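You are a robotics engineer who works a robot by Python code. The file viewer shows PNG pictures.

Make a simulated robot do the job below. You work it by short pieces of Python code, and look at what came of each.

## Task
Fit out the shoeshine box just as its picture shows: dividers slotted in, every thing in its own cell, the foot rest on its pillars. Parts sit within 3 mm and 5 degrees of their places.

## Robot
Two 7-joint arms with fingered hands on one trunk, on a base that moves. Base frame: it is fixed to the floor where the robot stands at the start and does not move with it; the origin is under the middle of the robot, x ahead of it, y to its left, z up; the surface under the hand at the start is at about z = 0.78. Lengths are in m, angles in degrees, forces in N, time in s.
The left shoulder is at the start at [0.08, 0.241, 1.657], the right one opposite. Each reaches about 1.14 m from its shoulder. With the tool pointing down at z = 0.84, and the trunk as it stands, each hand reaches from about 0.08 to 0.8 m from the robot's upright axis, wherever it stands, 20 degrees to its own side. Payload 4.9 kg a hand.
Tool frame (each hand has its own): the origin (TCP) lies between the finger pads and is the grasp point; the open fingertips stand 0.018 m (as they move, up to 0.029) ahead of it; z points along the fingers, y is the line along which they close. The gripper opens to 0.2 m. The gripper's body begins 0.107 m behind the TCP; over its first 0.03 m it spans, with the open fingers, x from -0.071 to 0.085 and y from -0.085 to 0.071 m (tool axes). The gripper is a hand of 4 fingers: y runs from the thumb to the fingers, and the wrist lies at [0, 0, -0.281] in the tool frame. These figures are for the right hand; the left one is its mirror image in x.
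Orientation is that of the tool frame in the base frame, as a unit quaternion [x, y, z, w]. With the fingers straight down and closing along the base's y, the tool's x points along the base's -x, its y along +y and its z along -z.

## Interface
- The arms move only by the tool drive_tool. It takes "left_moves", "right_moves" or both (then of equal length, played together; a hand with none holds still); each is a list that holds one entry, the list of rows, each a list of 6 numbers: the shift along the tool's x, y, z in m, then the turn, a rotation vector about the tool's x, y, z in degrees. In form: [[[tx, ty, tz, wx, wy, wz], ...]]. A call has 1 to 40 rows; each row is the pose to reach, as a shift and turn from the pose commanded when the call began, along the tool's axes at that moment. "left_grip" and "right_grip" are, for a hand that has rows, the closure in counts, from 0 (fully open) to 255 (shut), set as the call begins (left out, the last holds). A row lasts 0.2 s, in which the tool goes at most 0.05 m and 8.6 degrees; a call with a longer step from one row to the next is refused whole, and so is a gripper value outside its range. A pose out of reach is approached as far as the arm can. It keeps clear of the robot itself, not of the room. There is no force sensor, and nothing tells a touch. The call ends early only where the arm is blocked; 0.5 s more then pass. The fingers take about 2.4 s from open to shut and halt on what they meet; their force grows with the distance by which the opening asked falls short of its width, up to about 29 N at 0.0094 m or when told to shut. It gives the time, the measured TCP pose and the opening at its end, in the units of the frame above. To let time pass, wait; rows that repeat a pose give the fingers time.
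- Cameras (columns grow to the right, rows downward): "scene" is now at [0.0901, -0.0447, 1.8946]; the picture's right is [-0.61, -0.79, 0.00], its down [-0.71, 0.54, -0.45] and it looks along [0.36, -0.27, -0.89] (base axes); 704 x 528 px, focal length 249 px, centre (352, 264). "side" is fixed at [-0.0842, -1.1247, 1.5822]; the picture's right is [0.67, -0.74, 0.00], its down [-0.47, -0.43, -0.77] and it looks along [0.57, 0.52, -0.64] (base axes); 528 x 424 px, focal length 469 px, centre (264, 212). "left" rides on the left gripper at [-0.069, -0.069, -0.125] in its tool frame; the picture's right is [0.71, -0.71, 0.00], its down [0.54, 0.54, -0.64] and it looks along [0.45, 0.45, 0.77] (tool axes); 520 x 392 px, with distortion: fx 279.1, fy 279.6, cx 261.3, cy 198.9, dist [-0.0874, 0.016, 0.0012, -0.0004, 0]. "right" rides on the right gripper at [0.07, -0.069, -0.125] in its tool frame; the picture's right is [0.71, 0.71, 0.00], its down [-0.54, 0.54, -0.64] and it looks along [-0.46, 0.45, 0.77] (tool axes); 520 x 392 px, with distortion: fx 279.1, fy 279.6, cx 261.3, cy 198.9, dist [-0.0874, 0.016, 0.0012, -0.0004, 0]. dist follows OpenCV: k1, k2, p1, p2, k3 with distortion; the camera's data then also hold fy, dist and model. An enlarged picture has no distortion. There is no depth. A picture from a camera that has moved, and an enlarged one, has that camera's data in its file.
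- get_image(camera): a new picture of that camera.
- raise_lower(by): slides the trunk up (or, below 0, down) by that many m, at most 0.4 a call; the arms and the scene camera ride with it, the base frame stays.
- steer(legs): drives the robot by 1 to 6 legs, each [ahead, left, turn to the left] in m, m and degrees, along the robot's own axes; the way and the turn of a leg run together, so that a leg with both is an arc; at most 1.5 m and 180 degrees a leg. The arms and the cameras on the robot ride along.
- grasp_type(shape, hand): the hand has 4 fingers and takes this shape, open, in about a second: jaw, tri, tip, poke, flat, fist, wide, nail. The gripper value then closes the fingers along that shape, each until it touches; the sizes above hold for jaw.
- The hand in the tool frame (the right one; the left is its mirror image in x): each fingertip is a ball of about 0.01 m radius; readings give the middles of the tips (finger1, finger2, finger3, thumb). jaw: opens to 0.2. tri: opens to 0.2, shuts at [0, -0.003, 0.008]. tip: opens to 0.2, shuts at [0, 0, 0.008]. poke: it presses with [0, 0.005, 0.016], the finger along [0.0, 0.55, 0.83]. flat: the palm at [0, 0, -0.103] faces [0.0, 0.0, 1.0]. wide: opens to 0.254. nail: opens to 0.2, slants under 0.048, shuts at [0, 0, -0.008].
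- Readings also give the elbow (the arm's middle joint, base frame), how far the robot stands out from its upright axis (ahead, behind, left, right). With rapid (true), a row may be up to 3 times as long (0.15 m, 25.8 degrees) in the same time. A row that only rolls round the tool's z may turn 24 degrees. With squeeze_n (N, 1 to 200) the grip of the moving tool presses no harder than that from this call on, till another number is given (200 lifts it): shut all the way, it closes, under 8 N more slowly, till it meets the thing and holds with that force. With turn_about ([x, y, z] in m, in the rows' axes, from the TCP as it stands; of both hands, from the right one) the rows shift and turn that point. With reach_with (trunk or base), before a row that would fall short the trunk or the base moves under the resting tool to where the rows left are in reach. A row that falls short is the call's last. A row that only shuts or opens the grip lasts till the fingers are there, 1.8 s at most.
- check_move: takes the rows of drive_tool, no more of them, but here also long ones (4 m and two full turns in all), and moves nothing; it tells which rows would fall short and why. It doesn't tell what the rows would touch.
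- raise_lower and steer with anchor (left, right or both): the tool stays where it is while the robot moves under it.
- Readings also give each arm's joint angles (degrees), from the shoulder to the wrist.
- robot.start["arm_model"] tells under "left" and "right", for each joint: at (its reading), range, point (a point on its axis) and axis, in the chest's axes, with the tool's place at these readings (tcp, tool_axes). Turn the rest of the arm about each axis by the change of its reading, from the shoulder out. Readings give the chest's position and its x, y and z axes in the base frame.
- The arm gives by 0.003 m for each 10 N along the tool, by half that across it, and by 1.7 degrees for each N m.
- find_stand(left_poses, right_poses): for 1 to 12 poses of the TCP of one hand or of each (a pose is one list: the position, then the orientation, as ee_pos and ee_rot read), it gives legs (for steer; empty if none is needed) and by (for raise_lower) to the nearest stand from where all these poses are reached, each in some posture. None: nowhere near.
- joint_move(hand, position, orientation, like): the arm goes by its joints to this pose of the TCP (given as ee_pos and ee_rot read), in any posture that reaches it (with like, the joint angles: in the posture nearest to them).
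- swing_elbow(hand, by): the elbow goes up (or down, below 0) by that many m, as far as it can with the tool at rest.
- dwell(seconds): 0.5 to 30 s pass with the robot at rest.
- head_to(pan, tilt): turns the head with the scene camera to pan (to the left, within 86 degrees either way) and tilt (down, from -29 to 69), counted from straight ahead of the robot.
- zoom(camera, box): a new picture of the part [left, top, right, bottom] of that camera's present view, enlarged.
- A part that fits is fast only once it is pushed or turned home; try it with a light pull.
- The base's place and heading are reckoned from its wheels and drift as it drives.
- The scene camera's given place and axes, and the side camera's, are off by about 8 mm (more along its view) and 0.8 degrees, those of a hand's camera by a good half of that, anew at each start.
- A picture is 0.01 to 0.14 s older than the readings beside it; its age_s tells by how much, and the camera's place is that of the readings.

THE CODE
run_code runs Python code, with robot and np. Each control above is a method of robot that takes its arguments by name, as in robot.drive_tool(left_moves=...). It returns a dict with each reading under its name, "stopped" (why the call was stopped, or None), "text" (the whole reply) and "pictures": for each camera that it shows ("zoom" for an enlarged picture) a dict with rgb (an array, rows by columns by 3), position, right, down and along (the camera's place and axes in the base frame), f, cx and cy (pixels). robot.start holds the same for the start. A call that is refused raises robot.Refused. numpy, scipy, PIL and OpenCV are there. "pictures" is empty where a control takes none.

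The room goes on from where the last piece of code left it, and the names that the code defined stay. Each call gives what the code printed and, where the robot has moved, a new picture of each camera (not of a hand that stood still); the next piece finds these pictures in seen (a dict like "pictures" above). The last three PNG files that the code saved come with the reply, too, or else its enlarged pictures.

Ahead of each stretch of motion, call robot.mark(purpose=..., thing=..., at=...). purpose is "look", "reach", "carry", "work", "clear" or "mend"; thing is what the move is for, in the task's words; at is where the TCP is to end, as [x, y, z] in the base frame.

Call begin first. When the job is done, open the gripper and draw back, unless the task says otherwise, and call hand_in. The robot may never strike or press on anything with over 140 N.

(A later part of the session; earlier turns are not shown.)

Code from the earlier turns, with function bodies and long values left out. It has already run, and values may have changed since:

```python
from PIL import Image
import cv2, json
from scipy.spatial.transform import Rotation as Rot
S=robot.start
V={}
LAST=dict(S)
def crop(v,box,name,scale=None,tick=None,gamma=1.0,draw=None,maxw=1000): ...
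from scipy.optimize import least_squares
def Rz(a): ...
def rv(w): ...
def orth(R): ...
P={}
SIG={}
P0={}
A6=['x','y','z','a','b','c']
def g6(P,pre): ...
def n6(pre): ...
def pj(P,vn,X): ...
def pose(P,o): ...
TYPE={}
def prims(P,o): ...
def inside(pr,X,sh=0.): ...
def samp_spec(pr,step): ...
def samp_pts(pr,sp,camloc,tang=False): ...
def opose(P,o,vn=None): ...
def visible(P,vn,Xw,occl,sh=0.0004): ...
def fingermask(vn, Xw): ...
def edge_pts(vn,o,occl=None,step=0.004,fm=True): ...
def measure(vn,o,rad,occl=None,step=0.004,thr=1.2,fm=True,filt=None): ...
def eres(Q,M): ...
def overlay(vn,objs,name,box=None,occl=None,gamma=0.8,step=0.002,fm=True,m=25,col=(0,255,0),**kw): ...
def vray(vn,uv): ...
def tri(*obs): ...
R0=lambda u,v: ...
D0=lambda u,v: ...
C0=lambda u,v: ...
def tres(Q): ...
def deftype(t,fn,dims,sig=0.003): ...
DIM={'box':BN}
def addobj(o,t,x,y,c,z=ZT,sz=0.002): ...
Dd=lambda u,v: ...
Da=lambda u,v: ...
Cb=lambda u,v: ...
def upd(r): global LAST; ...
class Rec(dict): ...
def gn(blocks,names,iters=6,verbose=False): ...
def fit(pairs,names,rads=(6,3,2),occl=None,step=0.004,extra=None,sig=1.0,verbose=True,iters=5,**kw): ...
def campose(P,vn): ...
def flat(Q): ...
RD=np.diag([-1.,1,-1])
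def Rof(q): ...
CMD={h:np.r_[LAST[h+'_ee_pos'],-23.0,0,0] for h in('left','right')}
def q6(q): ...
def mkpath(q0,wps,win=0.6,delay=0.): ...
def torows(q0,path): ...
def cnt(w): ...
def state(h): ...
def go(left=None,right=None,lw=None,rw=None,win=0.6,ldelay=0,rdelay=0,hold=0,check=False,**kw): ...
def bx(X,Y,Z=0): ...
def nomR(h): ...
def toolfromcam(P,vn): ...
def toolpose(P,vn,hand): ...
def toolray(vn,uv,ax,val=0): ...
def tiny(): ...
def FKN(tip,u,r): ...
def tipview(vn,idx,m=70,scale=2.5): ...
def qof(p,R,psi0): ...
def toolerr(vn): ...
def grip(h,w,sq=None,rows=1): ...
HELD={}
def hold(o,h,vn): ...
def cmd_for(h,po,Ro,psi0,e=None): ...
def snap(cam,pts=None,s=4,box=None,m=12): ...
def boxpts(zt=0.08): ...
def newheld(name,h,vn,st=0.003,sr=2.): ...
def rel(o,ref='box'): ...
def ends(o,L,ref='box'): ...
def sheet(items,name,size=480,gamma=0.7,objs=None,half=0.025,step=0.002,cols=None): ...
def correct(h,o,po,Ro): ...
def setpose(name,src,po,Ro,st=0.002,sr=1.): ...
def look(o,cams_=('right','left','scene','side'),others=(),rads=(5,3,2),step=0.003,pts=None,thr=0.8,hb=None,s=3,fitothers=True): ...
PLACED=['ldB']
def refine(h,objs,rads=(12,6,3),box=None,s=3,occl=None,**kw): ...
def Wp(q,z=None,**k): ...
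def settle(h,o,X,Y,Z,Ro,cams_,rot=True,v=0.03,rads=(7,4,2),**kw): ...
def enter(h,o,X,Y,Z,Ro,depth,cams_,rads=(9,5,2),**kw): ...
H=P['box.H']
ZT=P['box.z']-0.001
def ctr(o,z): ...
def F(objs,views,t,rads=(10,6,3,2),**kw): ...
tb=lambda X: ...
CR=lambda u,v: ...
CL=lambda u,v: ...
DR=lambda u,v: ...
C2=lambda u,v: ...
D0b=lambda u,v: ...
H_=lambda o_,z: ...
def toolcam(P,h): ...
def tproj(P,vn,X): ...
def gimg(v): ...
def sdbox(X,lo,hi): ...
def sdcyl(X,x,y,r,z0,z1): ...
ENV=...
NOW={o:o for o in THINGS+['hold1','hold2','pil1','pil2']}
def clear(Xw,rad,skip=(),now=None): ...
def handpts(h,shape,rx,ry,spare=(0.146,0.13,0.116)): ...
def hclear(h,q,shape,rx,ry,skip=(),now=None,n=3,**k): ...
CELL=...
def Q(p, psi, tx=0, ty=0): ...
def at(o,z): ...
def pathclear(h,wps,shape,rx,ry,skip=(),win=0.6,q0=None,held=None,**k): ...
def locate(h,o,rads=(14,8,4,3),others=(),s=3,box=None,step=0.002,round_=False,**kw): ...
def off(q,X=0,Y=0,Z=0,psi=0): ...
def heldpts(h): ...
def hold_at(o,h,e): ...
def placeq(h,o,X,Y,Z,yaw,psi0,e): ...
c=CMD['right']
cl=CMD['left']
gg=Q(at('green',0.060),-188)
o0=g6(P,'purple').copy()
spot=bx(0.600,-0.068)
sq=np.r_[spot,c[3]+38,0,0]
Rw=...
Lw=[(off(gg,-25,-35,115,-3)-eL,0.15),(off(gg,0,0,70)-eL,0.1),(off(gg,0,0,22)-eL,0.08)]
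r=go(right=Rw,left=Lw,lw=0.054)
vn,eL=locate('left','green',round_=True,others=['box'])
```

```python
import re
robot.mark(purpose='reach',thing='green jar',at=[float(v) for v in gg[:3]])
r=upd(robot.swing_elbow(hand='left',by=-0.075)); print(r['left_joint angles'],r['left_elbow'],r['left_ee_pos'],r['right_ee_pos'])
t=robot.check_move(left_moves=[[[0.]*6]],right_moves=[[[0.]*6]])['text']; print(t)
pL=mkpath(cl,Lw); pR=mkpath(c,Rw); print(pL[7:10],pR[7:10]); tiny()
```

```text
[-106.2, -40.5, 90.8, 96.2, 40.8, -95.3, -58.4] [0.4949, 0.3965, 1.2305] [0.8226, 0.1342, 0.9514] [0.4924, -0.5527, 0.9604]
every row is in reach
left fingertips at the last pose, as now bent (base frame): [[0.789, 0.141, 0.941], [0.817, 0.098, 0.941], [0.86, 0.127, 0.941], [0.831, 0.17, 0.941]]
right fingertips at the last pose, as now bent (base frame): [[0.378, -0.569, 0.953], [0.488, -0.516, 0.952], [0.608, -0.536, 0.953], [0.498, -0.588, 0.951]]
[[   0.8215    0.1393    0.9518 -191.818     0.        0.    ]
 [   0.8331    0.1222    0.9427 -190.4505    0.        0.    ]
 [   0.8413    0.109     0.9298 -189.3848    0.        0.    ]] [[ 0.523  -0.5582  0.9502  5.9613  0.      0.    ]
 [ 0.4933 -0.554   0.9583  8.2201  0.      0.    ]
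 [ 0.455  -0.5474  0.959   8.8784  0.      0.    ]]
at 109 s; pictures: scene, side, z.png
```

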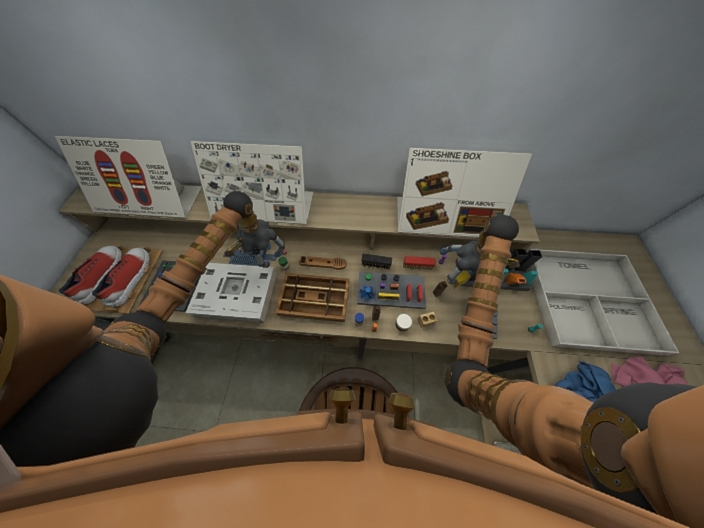

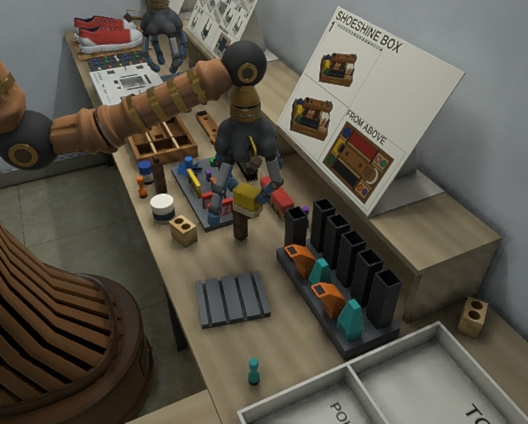

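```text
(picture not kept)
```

```python
AM=S['arm_model']
def fk(h,j,chest=None,elbow=False):
    m=AM[h]; R=np.eye(3); p=np.zeros(3); el=None
    for i in range(7):
        ax=np.array(m['axis'][i],float); ax/=np.linalg.norm(ax); pt=np.array(m['point'][i]); Ri=rv(ax*(j[i]-m['at'][i]))
        if i==3: el=R@pt+p
        p=p+R@(pt-Ri@pt); R=R@Ri
    tp=R@np.array(m['tcp'])+p; TR=R@orth(np.array(m['tool_axes']).T)
    cp,cR=chest or (np.array(LAST['chest position']),orth(np.array(LAST['chest axes']).T))
    return (cp+cR@tp,cR@TR)+((cp+cR@el,) if elbow else ())
for h in('left','right'): print(fk(h,LAST[h+'_joint angles'])[0],LAST[h+'_ee_pos'])
def ik(h,q,like,w=0.003,chest=None):
    Rt=Rof(q); lo,hi=np.array(AM[h]['range']).T
    def f(j):
        p,R=fk(h,j,chest); return np.r_[(p-q[:3])*1000,Rot.from_matrix(R@Rt.T).as_rotvec(degrees=True)*5,w*(j-like)]
    s=least_squares(f,np.clip(like,lo+1,hi-1),bounds=(lo,hi)); return s.x,np.linalg.norm(s.fun[:6])
CMD['right']=pR[8].copy(); CMD['left']=np.r_[0.8243,0.134,0.949,-191.0,0,0]
j0=np.array(LAST['left_joint angles'])
for tq_ in [off(gg,0,0,60),off(gg,-10,-60,110),off(gg,-20,-150,110)]:
    j,err=ik('left',tq_,np.array([-10,20,0,80,0,-100,-100.])); print(j.round(1),round(err,2))
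    for t in np.linspace(0,1,7):
        p,R=fk('left',j0+(j-j0)*t); q=qof(p,R,-190); print('   ',tb(p),q[3:].round(0),hclear('left',q,'jaw',0.037,0.037,n=1))
tiny()
```

```text
[0.8191 0.1358 0.9516] [0.8226, 0.1342, 0.9514]
[ 0.4897 -0.5505  0.9618] [0.4924, -0.5527, 0.9604]
[   3.3   16.3   11.8   84.4   -3.5 -100.4  -90.4] 0.0
    [-192.5   99.9  169.6] [-191.   -0.    0.] [(np.float64(83.3), 'shelf')]
    [-197.5  -24.9   63.8] [-187.    2.    9.] [(np.float64(-20.1), 'dryer')]
    [-142.7  -99.8    1.8] [-186.    0.   15.] [(np.float64(-31.1), 'dryer')]
    [ -73.4 -102.6  -18.7] [-187.   -3.   17.] [(np.float64(-35.4), 'table')]
    [-36.1 -40.8  -2.4] [-188.   -5.   15.] [(np.float64(-28.0), 'table')]
    [-63.2  55.3  45.1] [-189.   -5.    8.] [(np.float64(-11.0), 'box')]
    [-164.7  144.3  119. ] [-188.    0.    0.] [(np.float64(27.3), 'shelf')]
[   3.6   10.2   13.1   99.6   -2.6 -109.5  -92.5] 0.0
    [-192.5   99.9  169.6] [-191.   -0.    0.] [(np.float64(83.3), 'shelf')]
    [-201.9  -21.5   82.4] [-189.    3.    8.] [(np.float64(-1.0), 'dryer')]
    [-158.1  -95.8   34.6] [-189.    2.   14.] [(np.float64(-29.9), 'dryer')]
    [-101.2 -106.1   23.6] [-189.   -1.   16.] [(np.float64(-13.2), 'box')]
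    [-70.4 -60.2  45.5] [-190.   -4.   13.] [(np.float64(-11.0), 'sdL')]
    [-92.5  15.1  95.6] [-190.   -4.    8.] [(np.float64(32.5), 'box')]
    [-174.7   84.3  169. ] [-188.    0.    0.] [(np.float64(91.0), 'dryer')]
[   4.8   -0.2   14.8  111.8   -0.1 -111.5  -94.7] 0.0
    [-192.5   99.9  169.6] [-191.   -0.    0.] [(np.float64(83.3), 'shelf')]
    [-215.4  -16.1   99.8] [-190.    3.    7.] [(np.float64(17.3), 'dryer')]
    [-190.3  -95.    61.1] [-190.    3.   11.] [(np.float64(-24.2), 'dryer')]
    [-148.2 -122.2   51.7] [-190.    1.   13.] [(np.float64(-6.5), 'dryer')]
    [-120.7 -102.2   68.9] [-190.   -2.   11.] [(np.float64(2.3), 'box')]
    [-130.2  -54.3  109.4] [-190.   -2.    6.] [(np.float64(33.8), 'dryer')]
    [-184.7   -5.7  169. ] [-188.    0.    0.] [(np.float64(91.0), 'dryer')]
at 109 s; pictures: z.png
```

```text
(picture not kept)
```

```python
def simj(h,ja,jb,shape='jaw',r=0.037,n=7):
    for t in np.linspace(0,1,n):
        p,R,el=fk(h,ja+(jb-ja)*t,elbow=True); q=qof(p,R,-190); print('   ',tb(p),q[3:].round(0),el.round(2),hclear(h,q,shape,r,r,n=1))
qa=off(gg,-15,-152,120); ja,err=ik('left',qa,np.array([-80,0,100,112,0,-112,-95.]),0.02); print(ja.round(1),err); simj('left',j0,ja)
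qb=off(gg,-3,-45,112); jb,err=ik('left',qb,np.array([15,12,0,96,0,-108,-92.]),0.02); print(jb.round(1),err); simj('left',ja,jb)
tiny()
```

```text
[ -80.3    1.6  100.5  113.3   -1.9 -113.   -96.1] 0.002101734566105776
    [-192.5   99.9  169.6] [-191.   -0.    0.] [0.5  0.4  1.23] [(np.float64(83.3), 'shelf')]
    [-189.    80.6  160.6] [-192.   -0.   -1.] [0.46 0.38 1.19] [(np.float64(82.4), 'dryer')]
    [-186.    63.3  156.9] [-193.   -0.   -1.] [0.42 0.35 1.17] [(np.float64(78.3), 'dryer')]
    [-184.    46.8  157.6] [-193.   -0.   -2.] [0.39 0.32 1.15] [(np.float64(79.0), 'dryer')]
    [-182.7   29.9  162. ] [-192.   -0.   -2.] [0.36 0.28 1.13] [(np.float64(83.5), 'dryer')]
    [-181.6   11.9  169.3] [-190.    0.   -1.] [0.33 0.23 1.12] [(np.float64(91.4), 'dryer')]
    [-179.7   -7.7  179. ] [-188.   -0.    0.] [0.32 0.18 1.12] [(np.float64(101.0), 'dryer')]
[  14.1   11.6   -0.2   97.7   -0.1 -109.3  -89. ] 0.000371486904990274
    [-179.7   -7.7  179. ] [-188.   -0.    0.] [0.32 0.18 1.12] [(np.float64(101.0), 'dryer')]
    [-154.4    4.2  166.7] [-188.   -2.    1.] [0.32 0.17 1.12] [(np.float64(87.4), 'dryer')]
    [-135.3   23.3  162.1] [-188.   -3.    2.] [0.33 0.16 1.12] [(np.float64(83.2), 'dryer')]
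    [-125.8   46.6  163.2] [-188.   -4.    2.] [0.35 0.15 1.13] [(np.float64(86.0), 'dryer')]
    [-128.    69.9  167.3] [-188.   -4.    1.] [0.37 0.15 1.13] [(np.float64(89.7), 'dryer')]
    [-142.3   88.9  171.1] [-188.   -3.    0.] [0.39 0.16 1.13] [(np.float64(91.9), 'dryer')]
    [-167.7   99.3  171. ] [-188.   -0.    0.] [0.41 0.18 1.14] [(np.float64(85.9), 'shelf')]
at 109 s; pictures: z.png
```

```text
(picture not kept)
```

```python
def jmove(h,q,like):
    r=upd(robot.joint_move(hand=h,position=[float(v) for v in q[:3]],orientation=[float(v) for v in Rot.from_matrix(Rof(q)).as_quat()],like=[float(v) for v in like])); CMD[h]=q.copy(); state(h); return r
robot.mark(purpose='mend',thing='left arm posture, for the green jar',at=[float(v) for v in qb[:3]])
r=jmove('left',qa,ja)
jn=np.array(LAST['left_joint angles'])
if np.abs(jn-ja).max()<25:
    r=jmove('left',qb,jb)
print(r['text']); tiny()
```

```text
left t 113.3 cmd [   0.7155    0.1677    0.9611 -188.        0.        0.    ] err mm [-0.5 -0.  -0.5] deg [-0.11  0.01  0.09] w 0.0547 j [-77.3, 4.3, 100.0, 113.6, -4.4, -112.7, -99.6]
left t 119.9 cmd [   0.8085    0.1134    0.9531 -188.        0.        0.    ] err mm [ 1.2 -0.2 -0.8] deg [ 0.11 -0.01 -0.15] w 0.0547 j [14.3, 11.2, 0.0, 98.3, 0.0, -109.4, -89.4]
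t: 119.9
left_ee_pos: [0.8097, 0.1132, 0.9523]
left_ee_rot: [0.997, -0.071, 0.0, -0.001]
left_width: 0.0547
left_shape: jaw
left_fingertips: [[-0.0362, -0.0002, 0.0089], [0.0005, 0.0367, 0.0077], [0.0364, -0.0005, 0.008], [-0.001, -0.0363, 0.0082]]
left_joint angles: [14.3, 11.2, 0.0, 98.3, 0.0, -109.4, -89.4]
left_elbow: [0.4061, 0.1771, 1.1389]
right_ee_pos: [0.4909, -0.553, 0.9597]
right_ee_rot: [-0.071, 0.997, 0.0, -0.002]
right_width: 0.0553
right_shape: tip
right_fingertips: [[0.1151, 0.0002, 0.0071], [0.0, 0.0371, 0.0088], [-0.1161, 0.0005, 0.0072], [0.0, -0.0362, 0.0082]]
right_joint angles: [16.1, 7.5, -1.8, 104.0, 0.2, -111.5, -135.4]
right_elbow: [0.1707, -0.3093, 1.1285]
trunk travel left (down, up): [-0.585, 0.255]
robot x, y, heading: [0.1155, 0.0051, -23.0]
stands out: [0.686, 0.3, 0.461, 0.49]
chest position: [0.1179, 0.003, 1.568]
chest axes: [[0.9211, -0.3893, -0.0034], [0.3893, 0.9211, 0.0], [0.0032, -0.0013, 1.0]]
head pan, tilt: [5.0, 60.0]
at 120 s; pictures: scene, left, side, z.png
```

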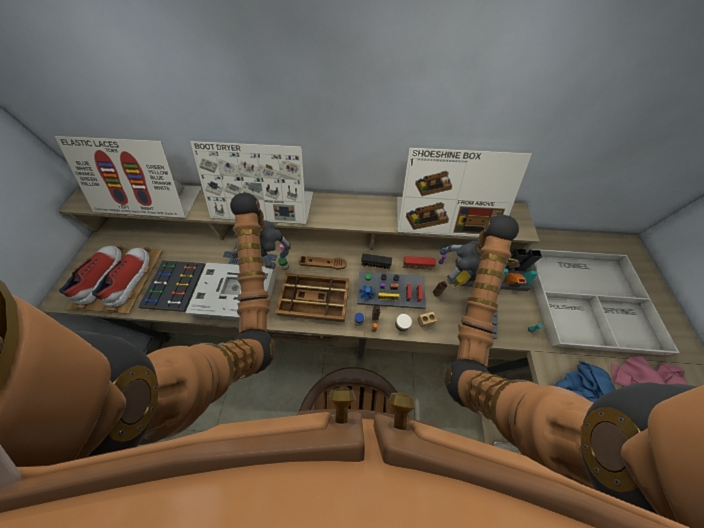

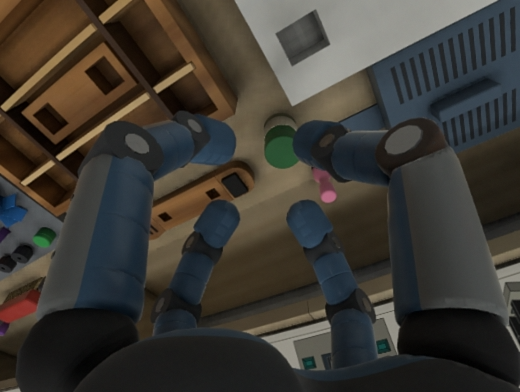

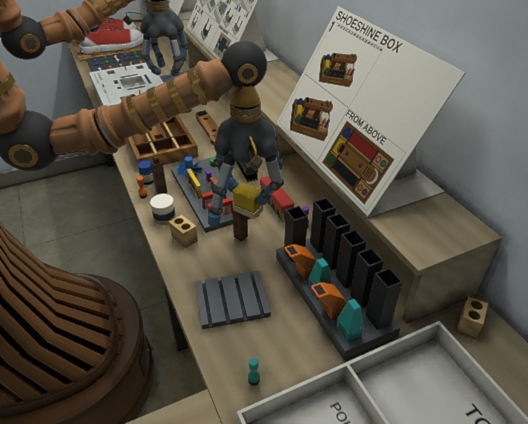

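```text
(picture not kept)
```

```python
def go(left=None,right=None,lw=None,rw=None,win=0.6,ldelay=0,rdelay=0,hold=0,check=False,**kw):
    paths={}
    for h,w,dl in(('left',left,ldelay),('right',right,rdelay)):
        if w is not None: paths[h]=mkpath(CMD[h],w,win,dl) if len(w) else CMD[h][None].copy()
    n=max(len(p) for p in paths.values())+hold
    for h in paths: paths[h]=np.r_[paths[h],np.repeat(paths[h][-1:],n-len(paths[h]),0)]
    if check:
        print(n,'rows',robot.check_move(**{h+'_moves':[torows(CMD[h],p[:40])] for h,p in paths.items()})['text']); return paths
    k=int(np.ceil(n/40)); cuts=np.linspace(0,n,k+1).round().astype(int)
    for a,b in zip(cuts[:-1],cuts[1:]):
        args={h+'_moves':[torows(CMD[h],p[a:b])] for h,p in paths.items()}
        if lw is not None: args['left_grip']=cnt(lw)
        if rw is not None: args['right_grip']=cnt(rw)
        r=upd(robot.drive_tool(**args,**kw)); go.paths={h:p[a:b] for h,p in paths.items()}
        for h,p in paths.items(): CMD[h]=p[b-1].copy()
        far=max(np.linalg.norm(np.array(r[h+'_ee_pos'])-CMD[h][:3]) for h in paths)
        if r.get('stopped') or 'out of reach' in r['text'] or far>0.02:
            print(r['text']); raise RuntimeError('move ended early')
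    for h in paths: state(h)
    return r
def ikpath(h,wps,win=0.6):
    j=np.array(LAST[h+'_joint angles'],float); J=[]; E=0
    for q in mkpath(CMD[h],wps,win)[1::2]:
        j,e=ik(h,q,j,0.05); J.append(j); E=max(E,e)
    J=np.array(J); print('ik',h,'err',round(E,1),'min',J.min(0).round(0),'max',J.max(0).round(0))
Rw=[(off(sq,-5,45,118),0.2),(off(sq,0,0,50),0.2),(off(sq,0,0,15),0.1),(sq,0.04)]
Lw=[(off(gg,0,0,70),0.12),(off(gg,0,0,22),0.08)]
ikpath('right',Rw); print(pathclear('right',Rw,'tip',0,0.039,spare=(0.116,),held=heldpts('right'),skip=['table']))
robot.mark(purpose='carry',thing='yellow sponge',at=[float(v) for v in sq[:3]])
r=go(right=Rw,left=Lw)
grip('right',0.084)
vn,eL=locate('left','green',round_=True,others=['box'])
o,t,Rr=HELD['right']; q=CMD['right']+[-0.001,0.001,0.001,0,0,0]; setpose('yellow','yellow',q[:3]+Rof(q)@t,Rof(q)@Rr); P['yellow.a']=P['yellow.b']=0; P['yellow.z']=ZT-0.001; NOW['yellow']='yellow'
vr,eR=locate('right','yellow',others=[])
Image.fromarray(np.hstack([cv2.resize(overlay(vn,['green'],None,occl=list(NOW.values()),maxw=500),(400,400)),cv2.resize(overlay(vr,['yellow'],None,maxw=500),(400,400))])).save('a.png')
```

```text
ik right err 0.0 min [  17.  -11.   -1.  106.    0. -111. -146.] max [  21.    5.    3.  113.    1.  -95. -137.]
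(12, [(10.5, 'pil2', 0), (28.2, 'rack', 8), (42.4, 'tube0', 0), (54.0, 'hold1', 11)])
left t 122.7 cmd [   0.8484    0.0925    0.8631 -188.        0.        0.    ] err mm [-0.1  0.8  0.5] deg [ 0.    0.   -0.15] w 0.0547 j [13.3, 15.4, -0.7, 80.0, 0.2, -95.2, -87.9]
right t 122.7 cmd [ 0.3446 -0.5208  0.8371  9.7226  0.      0.    ] err mm [-1.2  0.8  1.8] deg [-0.24  0.09 -0.08] w 0.0549 j [20.0, -11.5, 3.6, 107.3, 0.6, -95.5, -146.0]
grip t 125.0 0.0848 [[0.1461, -0.0001, -0.0125], [-0.001, 0.0524, 0.0077], [-0.1457, 0.0002, -0.0129], [-0.0008, -0.0522, 0.0075]]
L66/green:85,0.25 L66/box:134,0.33
L66 moved [-0.1  0.   0.1  0.   0.   0. ] tool err [-1.31  0.28 -0.11 -0.02  0.07  0.04]
R67/yellow:66,1.06
R67 moved [0.5 1.3 0.5 0.  0.  1.5] tool err [-1.06 -0.24 -0.46  0.33 -0.09  0.15]
at 125 s; pictures: scene, right, left, side, a.png
```

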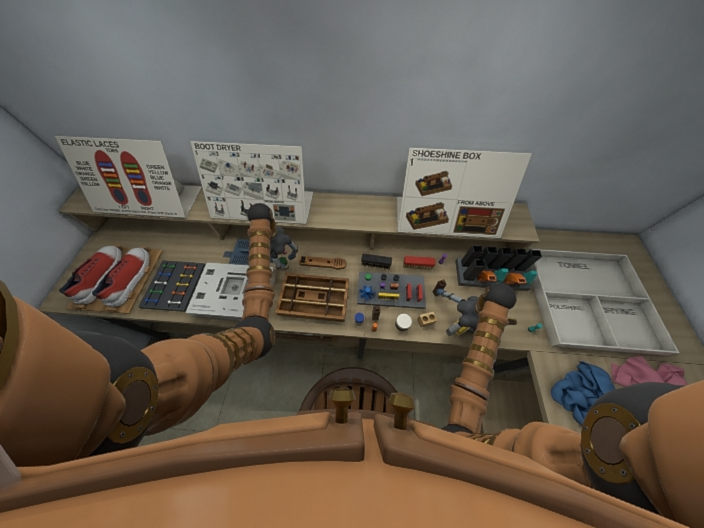

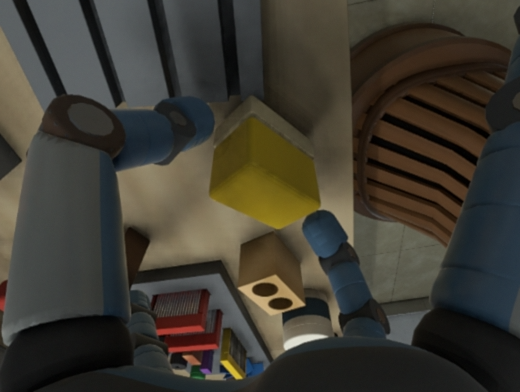

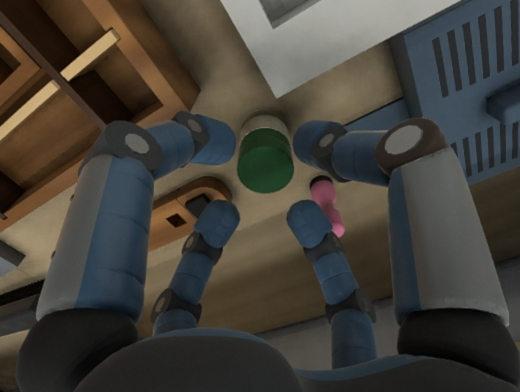

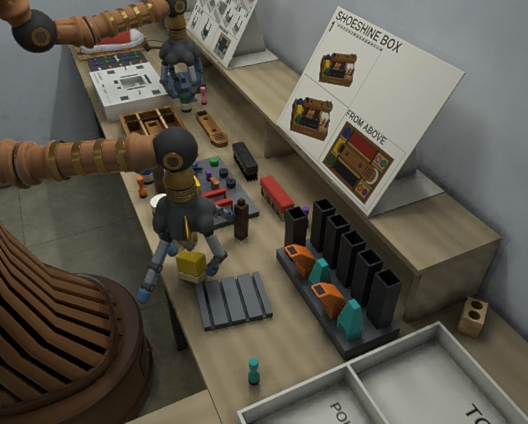

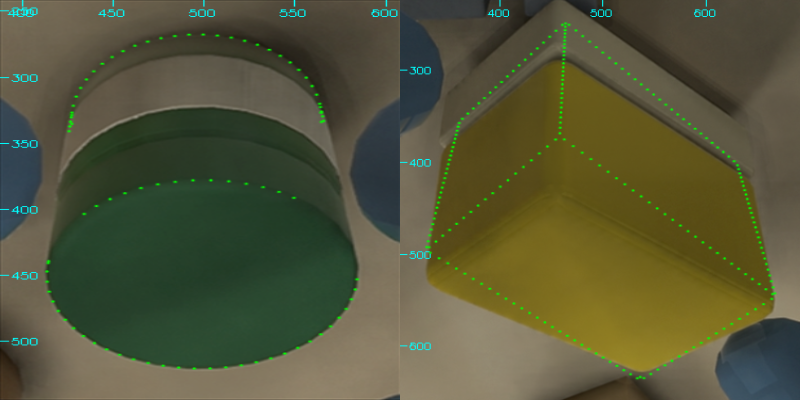

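```python
vd=snap('side',box=[165,235,280,335],s=6); crop(vd,[0,0,2000,2000],'a.png',gamma=0.7,maxw=800)
old=g6(P,'rack').copy(); P0.update({k:P[k] for k in n6('rack')}); SIG['rack.z']=0.001
P['rackT.h']=0.0125; P['rack.z']=P0['rack.z']=ZT
fit([('D0','rack')],n6('rack')+DIM['rackT'],rads=(6,4,2),occl=['ld1','ld2','sd1','sd2']); old=g6(P,'rack').copy(); print(rel('rack'))
fit([(vd,'rack')],n6('rack'),rads=(16,8,4,2)); print('rack moved',(g6(P,'rack')-old)*[1000,1000,1000,1,1,1])
for k,sg in zip(A6,(0.005,0.005,0.005,8,8,5)): SIG['yellow.'+k]=sg
P['yellow.z']+=0.003
fit([(vd,'yellow'),(vr,'yellow')],n6('yellow'),rads=(25,16,10,6,3),step=0.002); print(rel('yellow'))
sheet([(vr,at('yellow',0.03)),(vd,at('yellow',0.03))],'b.png',objs=['yellow','rack'],half=0.055,size=450)
```

```text
D0/rack:176,0.12
(array([702.6147, -17.2269,  -1.1197]), array([-11.0743,   0.0008,   0.0102]))
D68/rack:183,0.52
rack moved [-0.1814 -4.314  -1.1766  0.0012 -0.0013  1.9807]
D68/yellow:163,1.33 R67/yellow:117,0.69
(array([602.554 , -70.9533,  -0.0061]), array([ 39.2676,  -2.6992, -10.8928]))
at 125 s; pictures: a.png, b.png
```

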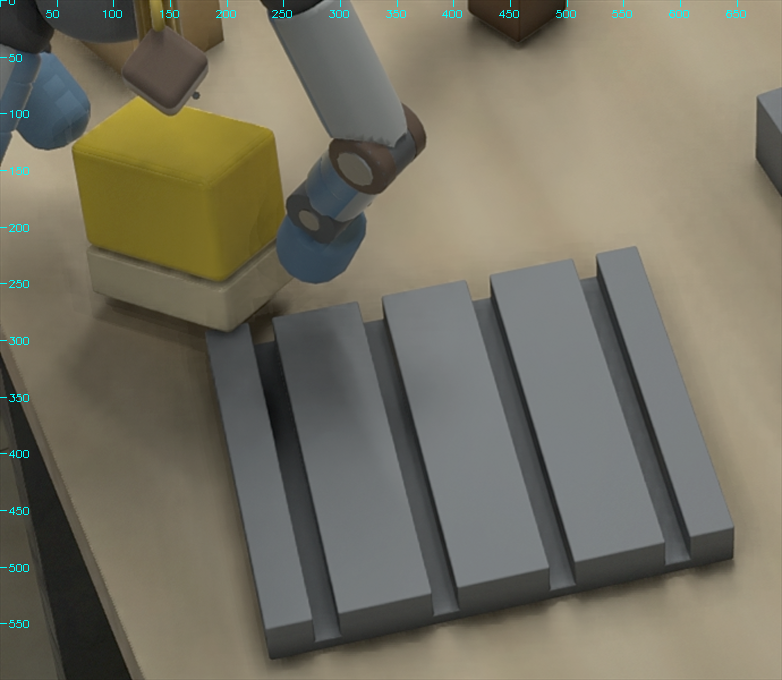

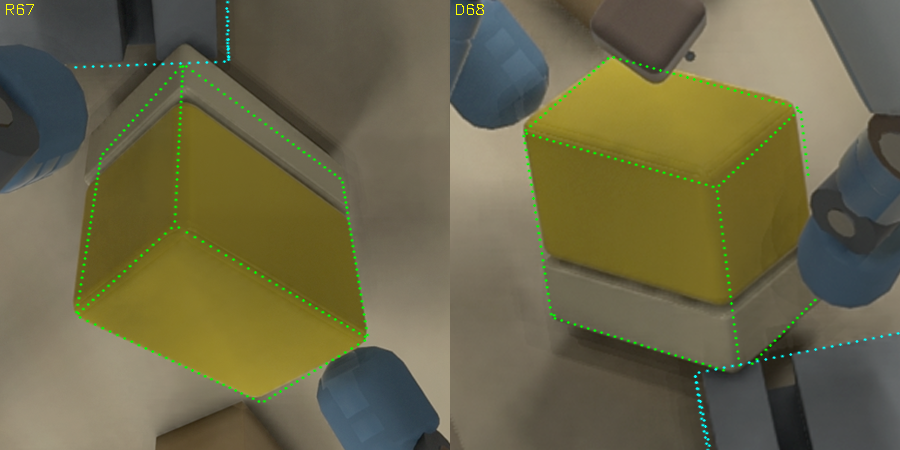

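```python
ENV['rack']=(622,780,-120,62,0,13)
vc=snap('scene',[at('yellow',0.03)],6,m=25)
X0=at('yellow',0.03)
def sheet_uv(vn,X,uv,half,size):
    o,R=campose(P,vn); m=half*V[vn]['f']/((np.array(X)-o)@R[:,2]); u=pj(P,vn,X)[0]; return u+(np.array(uv,float)-size/2)*(2*m/size)
# corners: sx (long), sy (short), top/bottom
L2,W2,hh=0.0285,0.0185,0.0555
pk=[(vr,(1,-1,0),(186,42)),(vr,(-1,-1,0),(346,156)),(vr,(1,1,0),(84,140)),(vr,(1,-1,1),(176,222)),(vr,(-1,-1,1),(368,338)),(vr,(1,1,1),(74,308)),(vr,(-1,1,1),(260,404)),
    (vd,(1,-1,0),(735-450,375)),(vd,(-1,-1,0),(551-450,318)),(vd,(1,-1,1),(716-450,186)),(vd,(-1,-1,1),(523-450,130)),(vd,(1,1,1),(800-450,104))]
pk=[(v,np.array([s[0]*L2,s[1]*W2,s[2]*hh]),sheet_uv(v,X0,uv,0.055,450)) for v,s,uv in pk]
def rs(Q):
    p,R=pose(Q,'yellow'); return np.concatenate([(pj(Q,v,p+R@X)[0]-uv)/2 for v,X,uv in pk])
gn([(rs,2.)],n6('yellow'),20); print(rs(P).round(1),rel('yellow'))
fit([(vd,'yellow'),(vr,'yellow')],n6('yellow'),rads=(7,5),step=0.002); print(rel('yellow'))
sheet([(vr,X0),(vd,X0)],'b.png',objs=['yellow'],half=0.055,size=450)
```

```text
[-0.7  1.8  0.3  8.2  5.5  0.   0.4 -0.5  2.4  0.6 -3.8  1.6 -1.6 -2.2  1.   1.5 -0.2  1.1 -1.  -0.3 -0.5  0.1  1.3  1.7] (array([608.3401, -71.8669,   4.1439]), array([ 37.3858,  -3.2421, -13.3252]))
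D68/yellow:191,1.33 R67/yellow:182,1.00
(array([610.6539, -71.9083,   6.6009]), array([ 36.2015,  -2.3577, -14.4832]))
at 125 s; pictures: b.png
```

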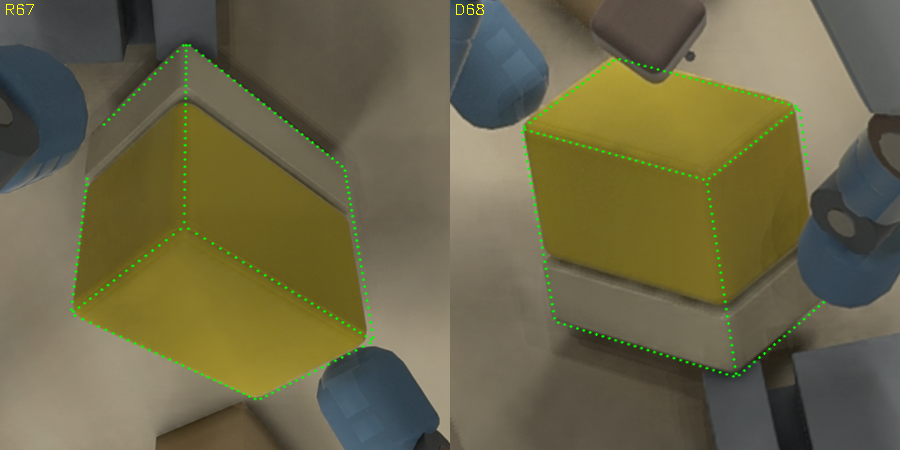

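```python
py,Ry=pose(P,'yellow'); eR[4:]=0; eR[2]=0.0005
Rt=Ry@RD; gq=qof(py+Ry@[0,0,0.056],Rt,CMD['right'][3]-90)
if abs(gq[3]-(CMD['right'][3]-90))>90: Rt=Ry@Rz(180)@RD; gq=qof(py+Ry@[0,0,0.056],Rt,CMD['right'][3]-90)
gq=gq-eR; up=gq.copy(); up[:3]+=Ry@[0,0,0.028]; c=CMD['right']; print(gq)
Rw=[(off(c,-2,0,32,-5),0.08),(up+[0,0,0.004,0,0,0],0.1),(up,0.05),(gq,0.05)]
print(pathclear('right',Rw,'tip',0,0.038,spare=(0.146,)),pathclear('right',Rw[:1],'tip',0,0.05,spare=(0.146,))); ikpath('right',Rw)
eL[4:]=0; gg=Q(at('green',0.0595),-188)
tiny()
```

```text
[  0.3456  -0.5168   0.8425 -78.014  -12.2963   8.026 ]
(19, [(-7.7, 'pil2', 3), (-2.9, 'yellow', 0), (26.5, 'rack', 0), (36.7, 'table', 18)]) (6, [(-7.0, 'pil2', 4), (9.1, 'yellow', 1), (25.9, 'rack', 0), (39.9, 'table', 0)])
ik right err 0.0 min [  20.  -13.  -11.  107.  -17.  -99. -145.] max [ 26. -11.   4. 111.   1. -93. -52.]
at 125 s; pictures: z.png
```

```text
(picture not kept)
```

```python
Rw=[(off(c,0,0,40),0.12),(off(c,4,-8,64,-12),0.1),(up+[0,0,0.012,0,0,0],0.1),(up,0.05),(gq,0.05)]
print(pathclear('right',Rw,'tip',0,0.038,spare=(0.146,),skip=['yellow']),pathclear('right',Rw[:1],'tip',0,0.046,spare=(0.146,)))
robot.mark(purpose='mend',thing='yellow sponge',at=[float(v) for v in gq[:3]])
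r=go(right=Rw,left=[(gg-eL,0.05)],rw=0.056,ldelay=2.5)
vr=snap('right',box=[130,40,400,270],s=3); vd=snap('side',box=[165,235,280,335],s=6)
fit([(vd,'yellow'),(vr,'yellow'),(vr,'rack'),(vr,'hold1')],n6('yellow')+n6('v_'+vr),rads=(10,7,4),step=0.002,occl=['yellow']); print(rel('yellow'))
p,R=toolfromcam(P,vr); py,Ry=pose(P,'yellow'); print((p-py)@Ry*1000,Rot.from_matrix(Ry.T@R@RD).as_rotvec(degrees=True))
sheet([(vr,X0),(vd,X0)],'b.png',objs=['yellow'],half=0.055,size=400)
```

```text
(20, [(-4.9, 'pil2', 1), (27.9, 'rack', 0), (36.7, 'table', 19), (55.3, 'hold1', 19)]) (5, [(-4.8, 'pil2', 2), (4.8, 'yellow', 0), (27.6, 'rack', 0), (41.6, 'table', 0)])
left t 129.1 cmd [   0.8498    0.0926    0.8407 -187.9821    0.        0.    ] err mm [-0.5  1.  -1.3] deg [ 0.    0.   -0.16] w 0.0547 j [13.3, 15.8, -0.7, 76.5, 0.2, -92.2, -87.8]
right t 129.1 cmd [  0.3456  -0.5168   0.8425 -78.014  -12.2963   8.026 ] err mm [-0.6  2.7  0.9] deg [0.03 0.02 0.2 ] w 0.0554 j [23.7, -13.2, -8.8, 107.9, -16.6, -93.3, -51.3]
D71/yellow:166,0.69 R70/yellow:178,0.51 R70/rack:116,0.18
(array([610.1249, -72.3352,   7.3175]), array([ 36.2958,  -2.2249, -14.8241]))
[ 0.6212  0.5986 55.7333] [ 0.1779  0.3391 -0.2215]
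at 129 s; pictures: scene, right, left, side, b.png
```

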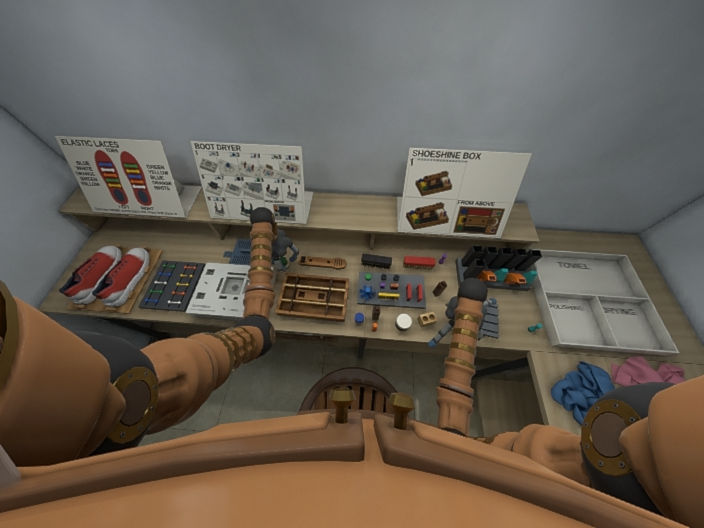

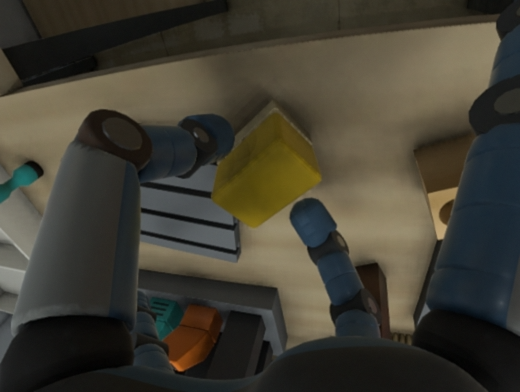

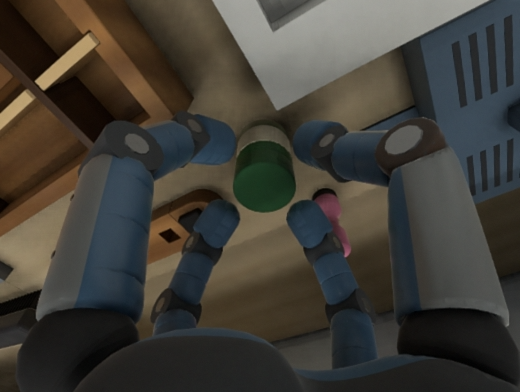

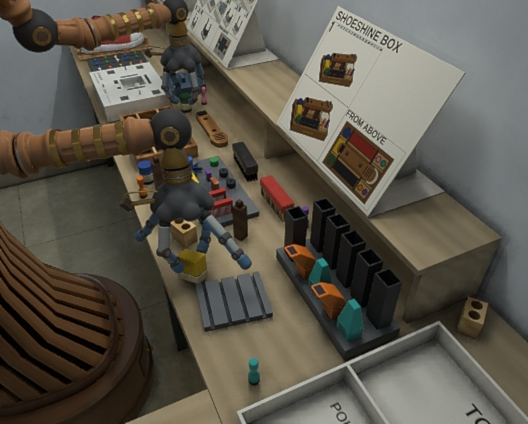

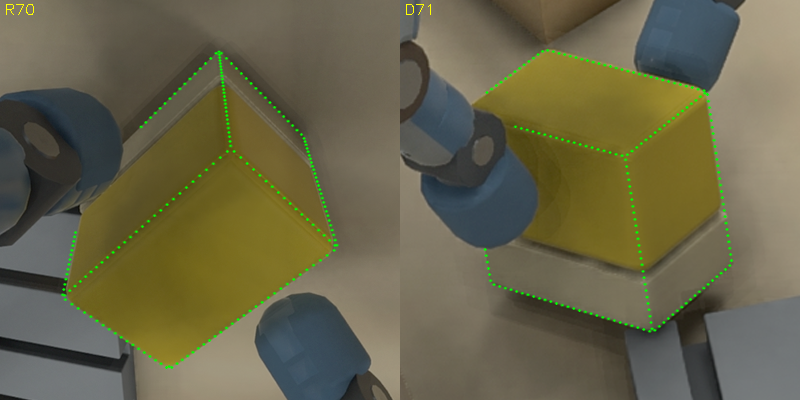

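```python
def safe(h,wps,shape,rx,ry,lim=2.0,**k):
    n,c_=pathclear(h,wps,shape,rx,ry,**k); print(h,'rows',n,c_)
    if c_[0][0]<lim: raise RuntimeError('path too tight')
old=g6(P,'pil2').copy(); P0.update({k:P[k] for k in n6('pil2')}); SIG['pil2.z']=0.0005
vd2=snap('side',[at('pil2',0),at('pil2',0.11)],6,m=15); vc2=snap('scene',[at('pil2',0),at('pil2',0.11),at('hold1',0)],6,m=15)
fit([(vd2,'pil2'),(vc2,'pil2'),(vc2,'hold1')],n6('pil2')+n6('v_'+vc2),rads=(10,5,2),step=0.003); print('pil2 moved',(g6(P,'pil2')-old)*[1000,1000,1000,1,1,1])
hold_at('green','left',eL)
grip('left',0,12)
c=CMD['left']; e0=np.array([-0.001,0.0005,0,0,0,0])
def above(h,o,X,Y,Z,psi,e):
    """round things: any yaw"""
    _,t,Rr=HELD[h]; q=Q(bx(X,Y,Z),psi); q[:3]-=Rof(q)@t; return q-e
tq=above('left','green',*CELL['green'],H+0.006,-195,e0)
Lw=[(off(c,0,0,40),0.12),(off(c,10,-25,75),0.2),(off(tq,-3,20,28),0.2),(off(tq,0,0,15),0.1),(tq,0.06)]
safe('left',Lw,'jaw',0.029,0.029,held=heldpts('left'),skip=['table']); ikpath('left',Lw)
robot.mark(purpose='carry',thing='green jar',at=[float(v) for v in off(tq,0,0,-39)[:3]])
r=go(left=Lw)
def guess(name,h,e,st=0.003,sr=2.):
    o,t,Rr=HELD[h]; q=CMD[h]+e; R=Rof(q); setpose(name,o,q[:3]+R@t,R@Rr,st,sr)
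guess('greenh','left',e0); SIG['greenh.c']=0.01
vs=look('greenh',cams_=('left','side','scene'),others=PLACED,rads=(10,6,3,2),step=0.002,hb=[60,0,460,280]); print(toolerr(vs[0])*1000)
X0=bx(*CELL['green'],0.06); sheet([(v,X0) for v in vs],'b.png',objs=['box','greenh'],half=0.055,size=380)
```

```text
D72/pil2:167,0.44 C73/pil2:182,0.31 C73/hold1:188,0.09
pil2 moved [ 0.0321 -0.0522 -0.0279 -0.0004 -0.0002  0.0561]
grip t 130.4 0.0328 [[-0.025, 0.0004, 0.0083], [-0.0007, 0.0263, 0.0081], [0.0261, -0.0007, 0.0079], [0.0001, -0.0254, 0.0077]]
left rows 13 [(6.1, 'box', 12), (6.5, 'ldF', 12), (6.6, 'sdL', 12), (15.7, 'pink', 0)]
ik left err 0.0 min [  12.  -11.   -1.   78.   -0. -107.  -94.] max [ 13.  16.  -1. 114.   0. -94. -87.]
left t 133.4 cmd [   0.6414    0.1223    0.8896 -195.        0.        0.    ] err mm [-1.4 -0.2  0.4] deg [0.16 0.33 0.05] w 0.0336 j [12.6, -10.9, -1.0, 113.6, -0.2, -103.0, -93.8]
L74/box:475,0.12 L74/ldB:73,0.14 L74/ldF:44,0.10 L74/sdL:9,0.74 L74/sdR:2,0.25 L74/greenh:58,0.31 D75/box:14,0.66 D75/greenh:9,0.16 C76/box:1536,0.19 C76/ldB:361,0.28 C76/ldF:342,0.36 C76/sdL:169,0.15 C76/sdR:250,0.27 C76/greenh:29,0.33
greenh (array([-105.5006,  -56.4784,   47.9742]), array([101.2411,  -0.3323,   0.1611])) sd [np.float64(0.14), np.float64(0.24), np.float64(0.15), np.float64(0.27), np.float64(0.16), np.float64(0.01)]
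[ -0.7543  -2.0101  -0.1154  31.1485  85.9887 252.3463]
at 133 s; pictures: scene, left, side, b.png
```

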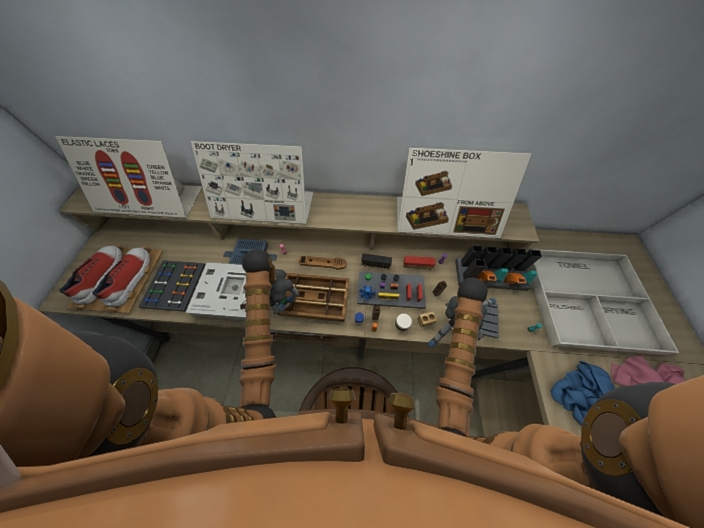

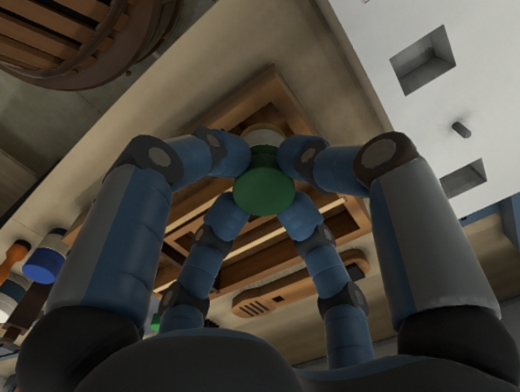

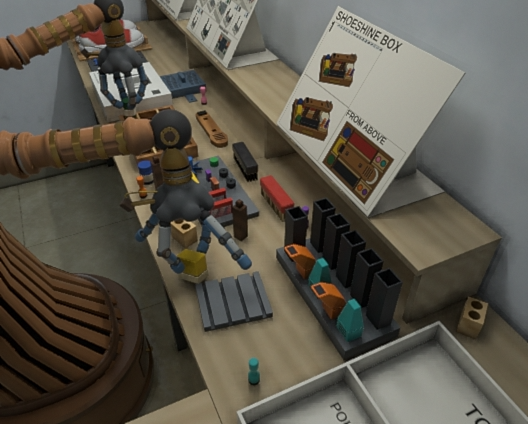

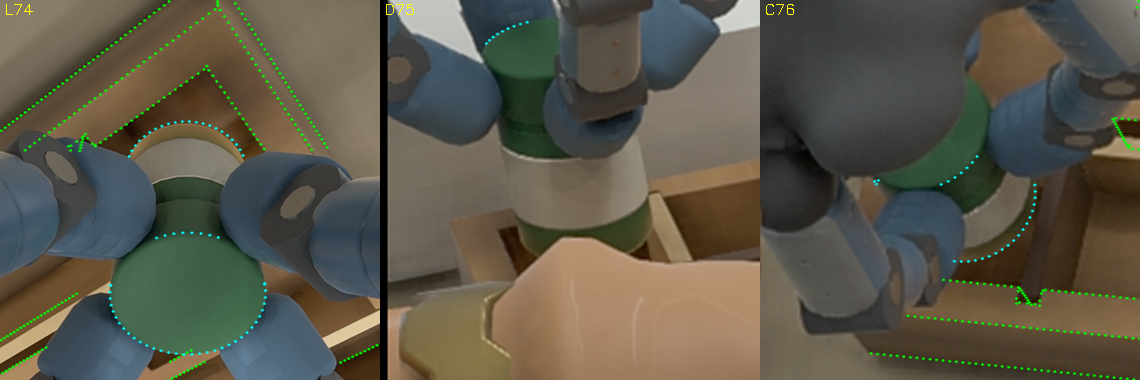

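```python
def lower(h,o,X,Y,Z,yaw=None,level=False,v=0.05):
    p,R=pose(P,o); c=CMD[h]; p1=bx(X,Y,Z)
    if level:
        Ro=Rz(yaw) if yaw is not None else rv(-g6(P,o)[3:]*[1,1,0])@R; t2=correct(h,o,p1,Ro)
    else:
        dy=0 if yaw is None else (yaw-P[o+'.c']+180)%360-180
        t2=c.copy(); t2[:3]=p1+Rz(dy)@(c[:3]-p); t2[3]+=dy
    t1=t2.copy(); t1[2]+=p[2]-p1[2]-0.002; t15=t2.copy(); t15[2]+=0.005
    print('corr',((t1-c)*[1000,1000,1000,1,1,1]).round(1))
    return go(**{h:[(t1,0.012,12),(t15,v),(t2,0.02)]},win=0.3)
def put(name,src,X,Y,Z,yaw):
    setpose(name,src,bx(X,Y,Z),Rz(yaw),0.002,2.); SIG[name+'.a']=SIG[name+'.b']=1.; SIG[name+'.z']=0.002
    if TYPE[name] in('jar','wjar','daub'): SIG[name+'.c']=0.01
    NOW[name]=name; PLACED.append(name)
FL=0.0084
lower('left','greenh',-0.1082,-0.0580,FL+0.0003)
grip('left',0.052); put('greenP','green',-0.1082,-0.058,FL,0)
c=CMD['left']; gb=Q(at('blue',0.0595),-146); e0=np.array([-0.0008,-0.001,0,0,0,0])
Lw=[(off(c,0,0,30),0.1),(off(c,40,0,70,5),0.2),(off(gb,-30,0,80)-e0,0.22),(off(gb,0,0,55)-e0,0.12),(off(gb,0,0,22)-e0,0.08)]
safe('left',Lw,'jaw',0.036,0.036,lim=1); ikpath('left',Lw)
robot.mark(purpose='reach',thing='blue jar',at=[float(v) for v in gb[:3]])
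r=go(left=Lw)
vn,eL=locate('left','blue',round_=True,others=['box','pil1'],box=[60,0,460,280])
vc=snap('scene',boxpts(),6,m=5); fit([(vc,'box')],n6('v_'+vc),rads=(6,3),occl=PLACED,verbose=False); SIG['greenP.z']=0.0003; fit([(vc,'greenP')],n6('greenP')[:3],rads=(6,4,2),occl=PLACED+['box'],step=0.002); print(rel('greenP'))
sheet([(vn,at('blue',0.03)),(vc,bx(-0.108,-0.058,0.04))],'b.png',objs=['box','blue','greenP'],half=0.05,size=350)
```

```text
corr [-0.3  3.1 -2.   0.   0.   0. ]
left t 135.5 cmd [   0.6411    0.1253    0.8504 -195.        0.        0.    ] err mm [-0.2  0.5 -0.4] deg [0.   0.   0.05] w 0.0336 j [12.6, -11.6, -0.4, 109.0, 0.0, -97.2, -94.3]
grip t 136.7 0.0516 [[-0.0361, 0.0005, 0.0075], [0.0002, 0.0352, 0.0082], [0.0348, 0.0, 0.0082], [-0.0006, -0.0349, 0.0077]]
left rows 16 [(4.6, 'greenP', 0), (11.7, 'box', 0), (12.7, 'sdL', 0), (12.8, 'blue', 15)]
ik left err 0.0 min [   4.  -12.  -35.  105.   -5. -107.  -94.] max [ 12.  -7.  -1. 119.  -0. -99.  -3.]
left t 140.3 cmd [   0.4966   -0.1487    0.8626 -146.        0.        0.    ] err mm [ 0.  -0.7  0.9] deg [0.11 0.03 0.19] w 0.0521 j [2.7, -7.9, -33.6, 105.7, -4.6, -99.2, -3.0]
L77/blue:82,0.33 L77/box:106,0.10 L77/pil1:36,0.10
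L77 moved [ 0.2 -0.2 -0.5  0.   0.   0. ] tool err [-0.93 -2.12  0.79  0.14  0.25 -0.1 ]
C78/greenP:111,0.38
(array([-109.0562,  -57.3281,    8.4106]), array([113.89  ,   0.0008,   0.01  ]))
at 140 s; pictures: scene, left, side, b.png
```

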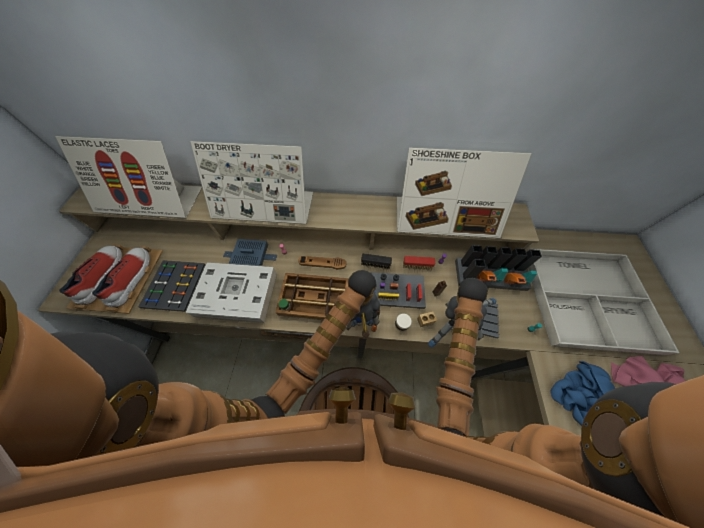

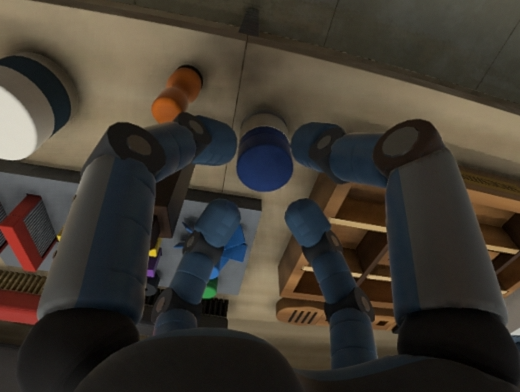

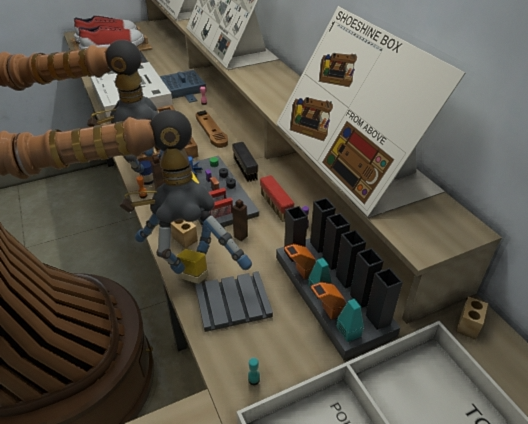

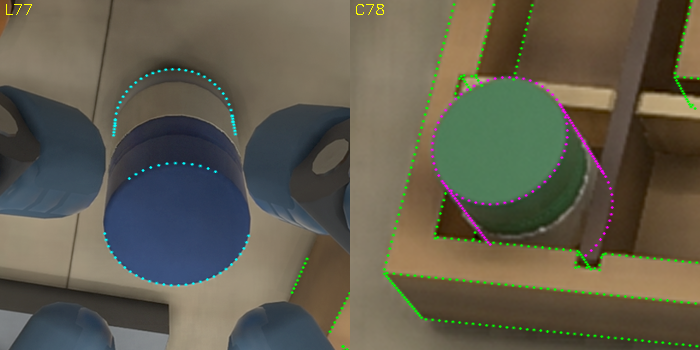

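```python
eL[4:]=0; gb=Q(at('blue',0.0595),-146)
r=go(left=[(gb-eL,0.05)],win=0.4); hold_at('blue','left',eL); grip('left',0,12)
c=CMD['left']; e0=np.array([-0.001,-0.0012,0,0,0,0])
tq=above('left','blue',*CELL['blue'],H+0.006,-160,e0)
Lw=[(off(c,0,0,40),0.12),(off(c,-30,10,72),0.2),(off(tq,30,-8,28),0.22),(off(tq,0,0,15),0.1),(tq,0.06)]
safe('left',Lw,'jaw',0.029,0.029,held=heldpts('left'),skip=['table']); ikpath('left',Lw)
robot.mark(purpose='carry',thing='blue jar',at=[float(v) for v in off(tq,0,0,-39)[:3]])
r=go(left=Lw)
guess('blueh','left',e0); SIG['blueh.c']=0.01
vs=look('blueh',cams_=('left','scene'),others=PLACED,rads=(10,6,3,2),step=0.002,hb=[60,0,460,280]); print(toolerr(vs[0])*1000)
X0=bx(*CELL['blue'],0.06); sheet([(v,X0) for v in vs],'b.png',objs=['box','blueh'],half=0.055,size=350)
```

```text
left t 141.7 cmd [   0.4968   -0.1478    0.8398 -146.1391    0.        0.    ] err mm [-1.8 -1.9 -0.1] deg [0.   0.   0.33] w 0.0521 j [2.6, -8.1, -33.2, 102.7, -4.7, -95.9, -3.2]
grip t 143.0 0.0349 [[-0.0258, 0.0003, 0.0083], [0.0002, 0.026, 0.0073], [0.0256, 0.0002, 0.0074], [-0.0003, -0.0258, 0.008]]
left rows 15 [(5.7, 'box', 14), (6.7, 'ldB', 14), (7.4, 'sdL', 14), (12.9, 'pil1', 0)]
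ik left err 0.0 min [   3.   -8.  -33.   99.   -4. -107.  -55.] max [ 20.   4. -12. 112.   1. -98.  -4.]
left t 146.4 cmd [   0.7478    0.0768    0.8901 -160.        0.        0.    ] err mm [-1.5  0.8  0.9] deg [0.21 0.15 0.15] w 0.0348 j [17.5, 3.5, -9.3, 99.2, 0.5, -102.7, -55.1]
L79/box:643,0.37 L79/ldB:298,0.15 L79/ldF:222,0.27 L79/sdL:140,0.63 L79/sdR:43,0.47 L79/blueh:63,0.22 C80/box:1581,0.20 C80/ldB:418,0.25 C80/ldF:375,0.36 C80/sdL:245,0.20 C80/sdR:246,0.23 C80/greenP:57,0.28 C80/blueh:36,0.49
blueh (array([-107.4518,   58.2029,   50.4886]), array([103.3839,   0.1242,  -0.884 ])) sd [np.float64(0.13), np.float64(0.1), np.float64(0.22), np.float64(0.13), np.float64(0.13), np.float64(0.01)]
[ -1.2896  -1.2661   0.9584 122.605  -13.1044   1.757 ]
at 146 s; pictures: scene, left, side, b.png
```

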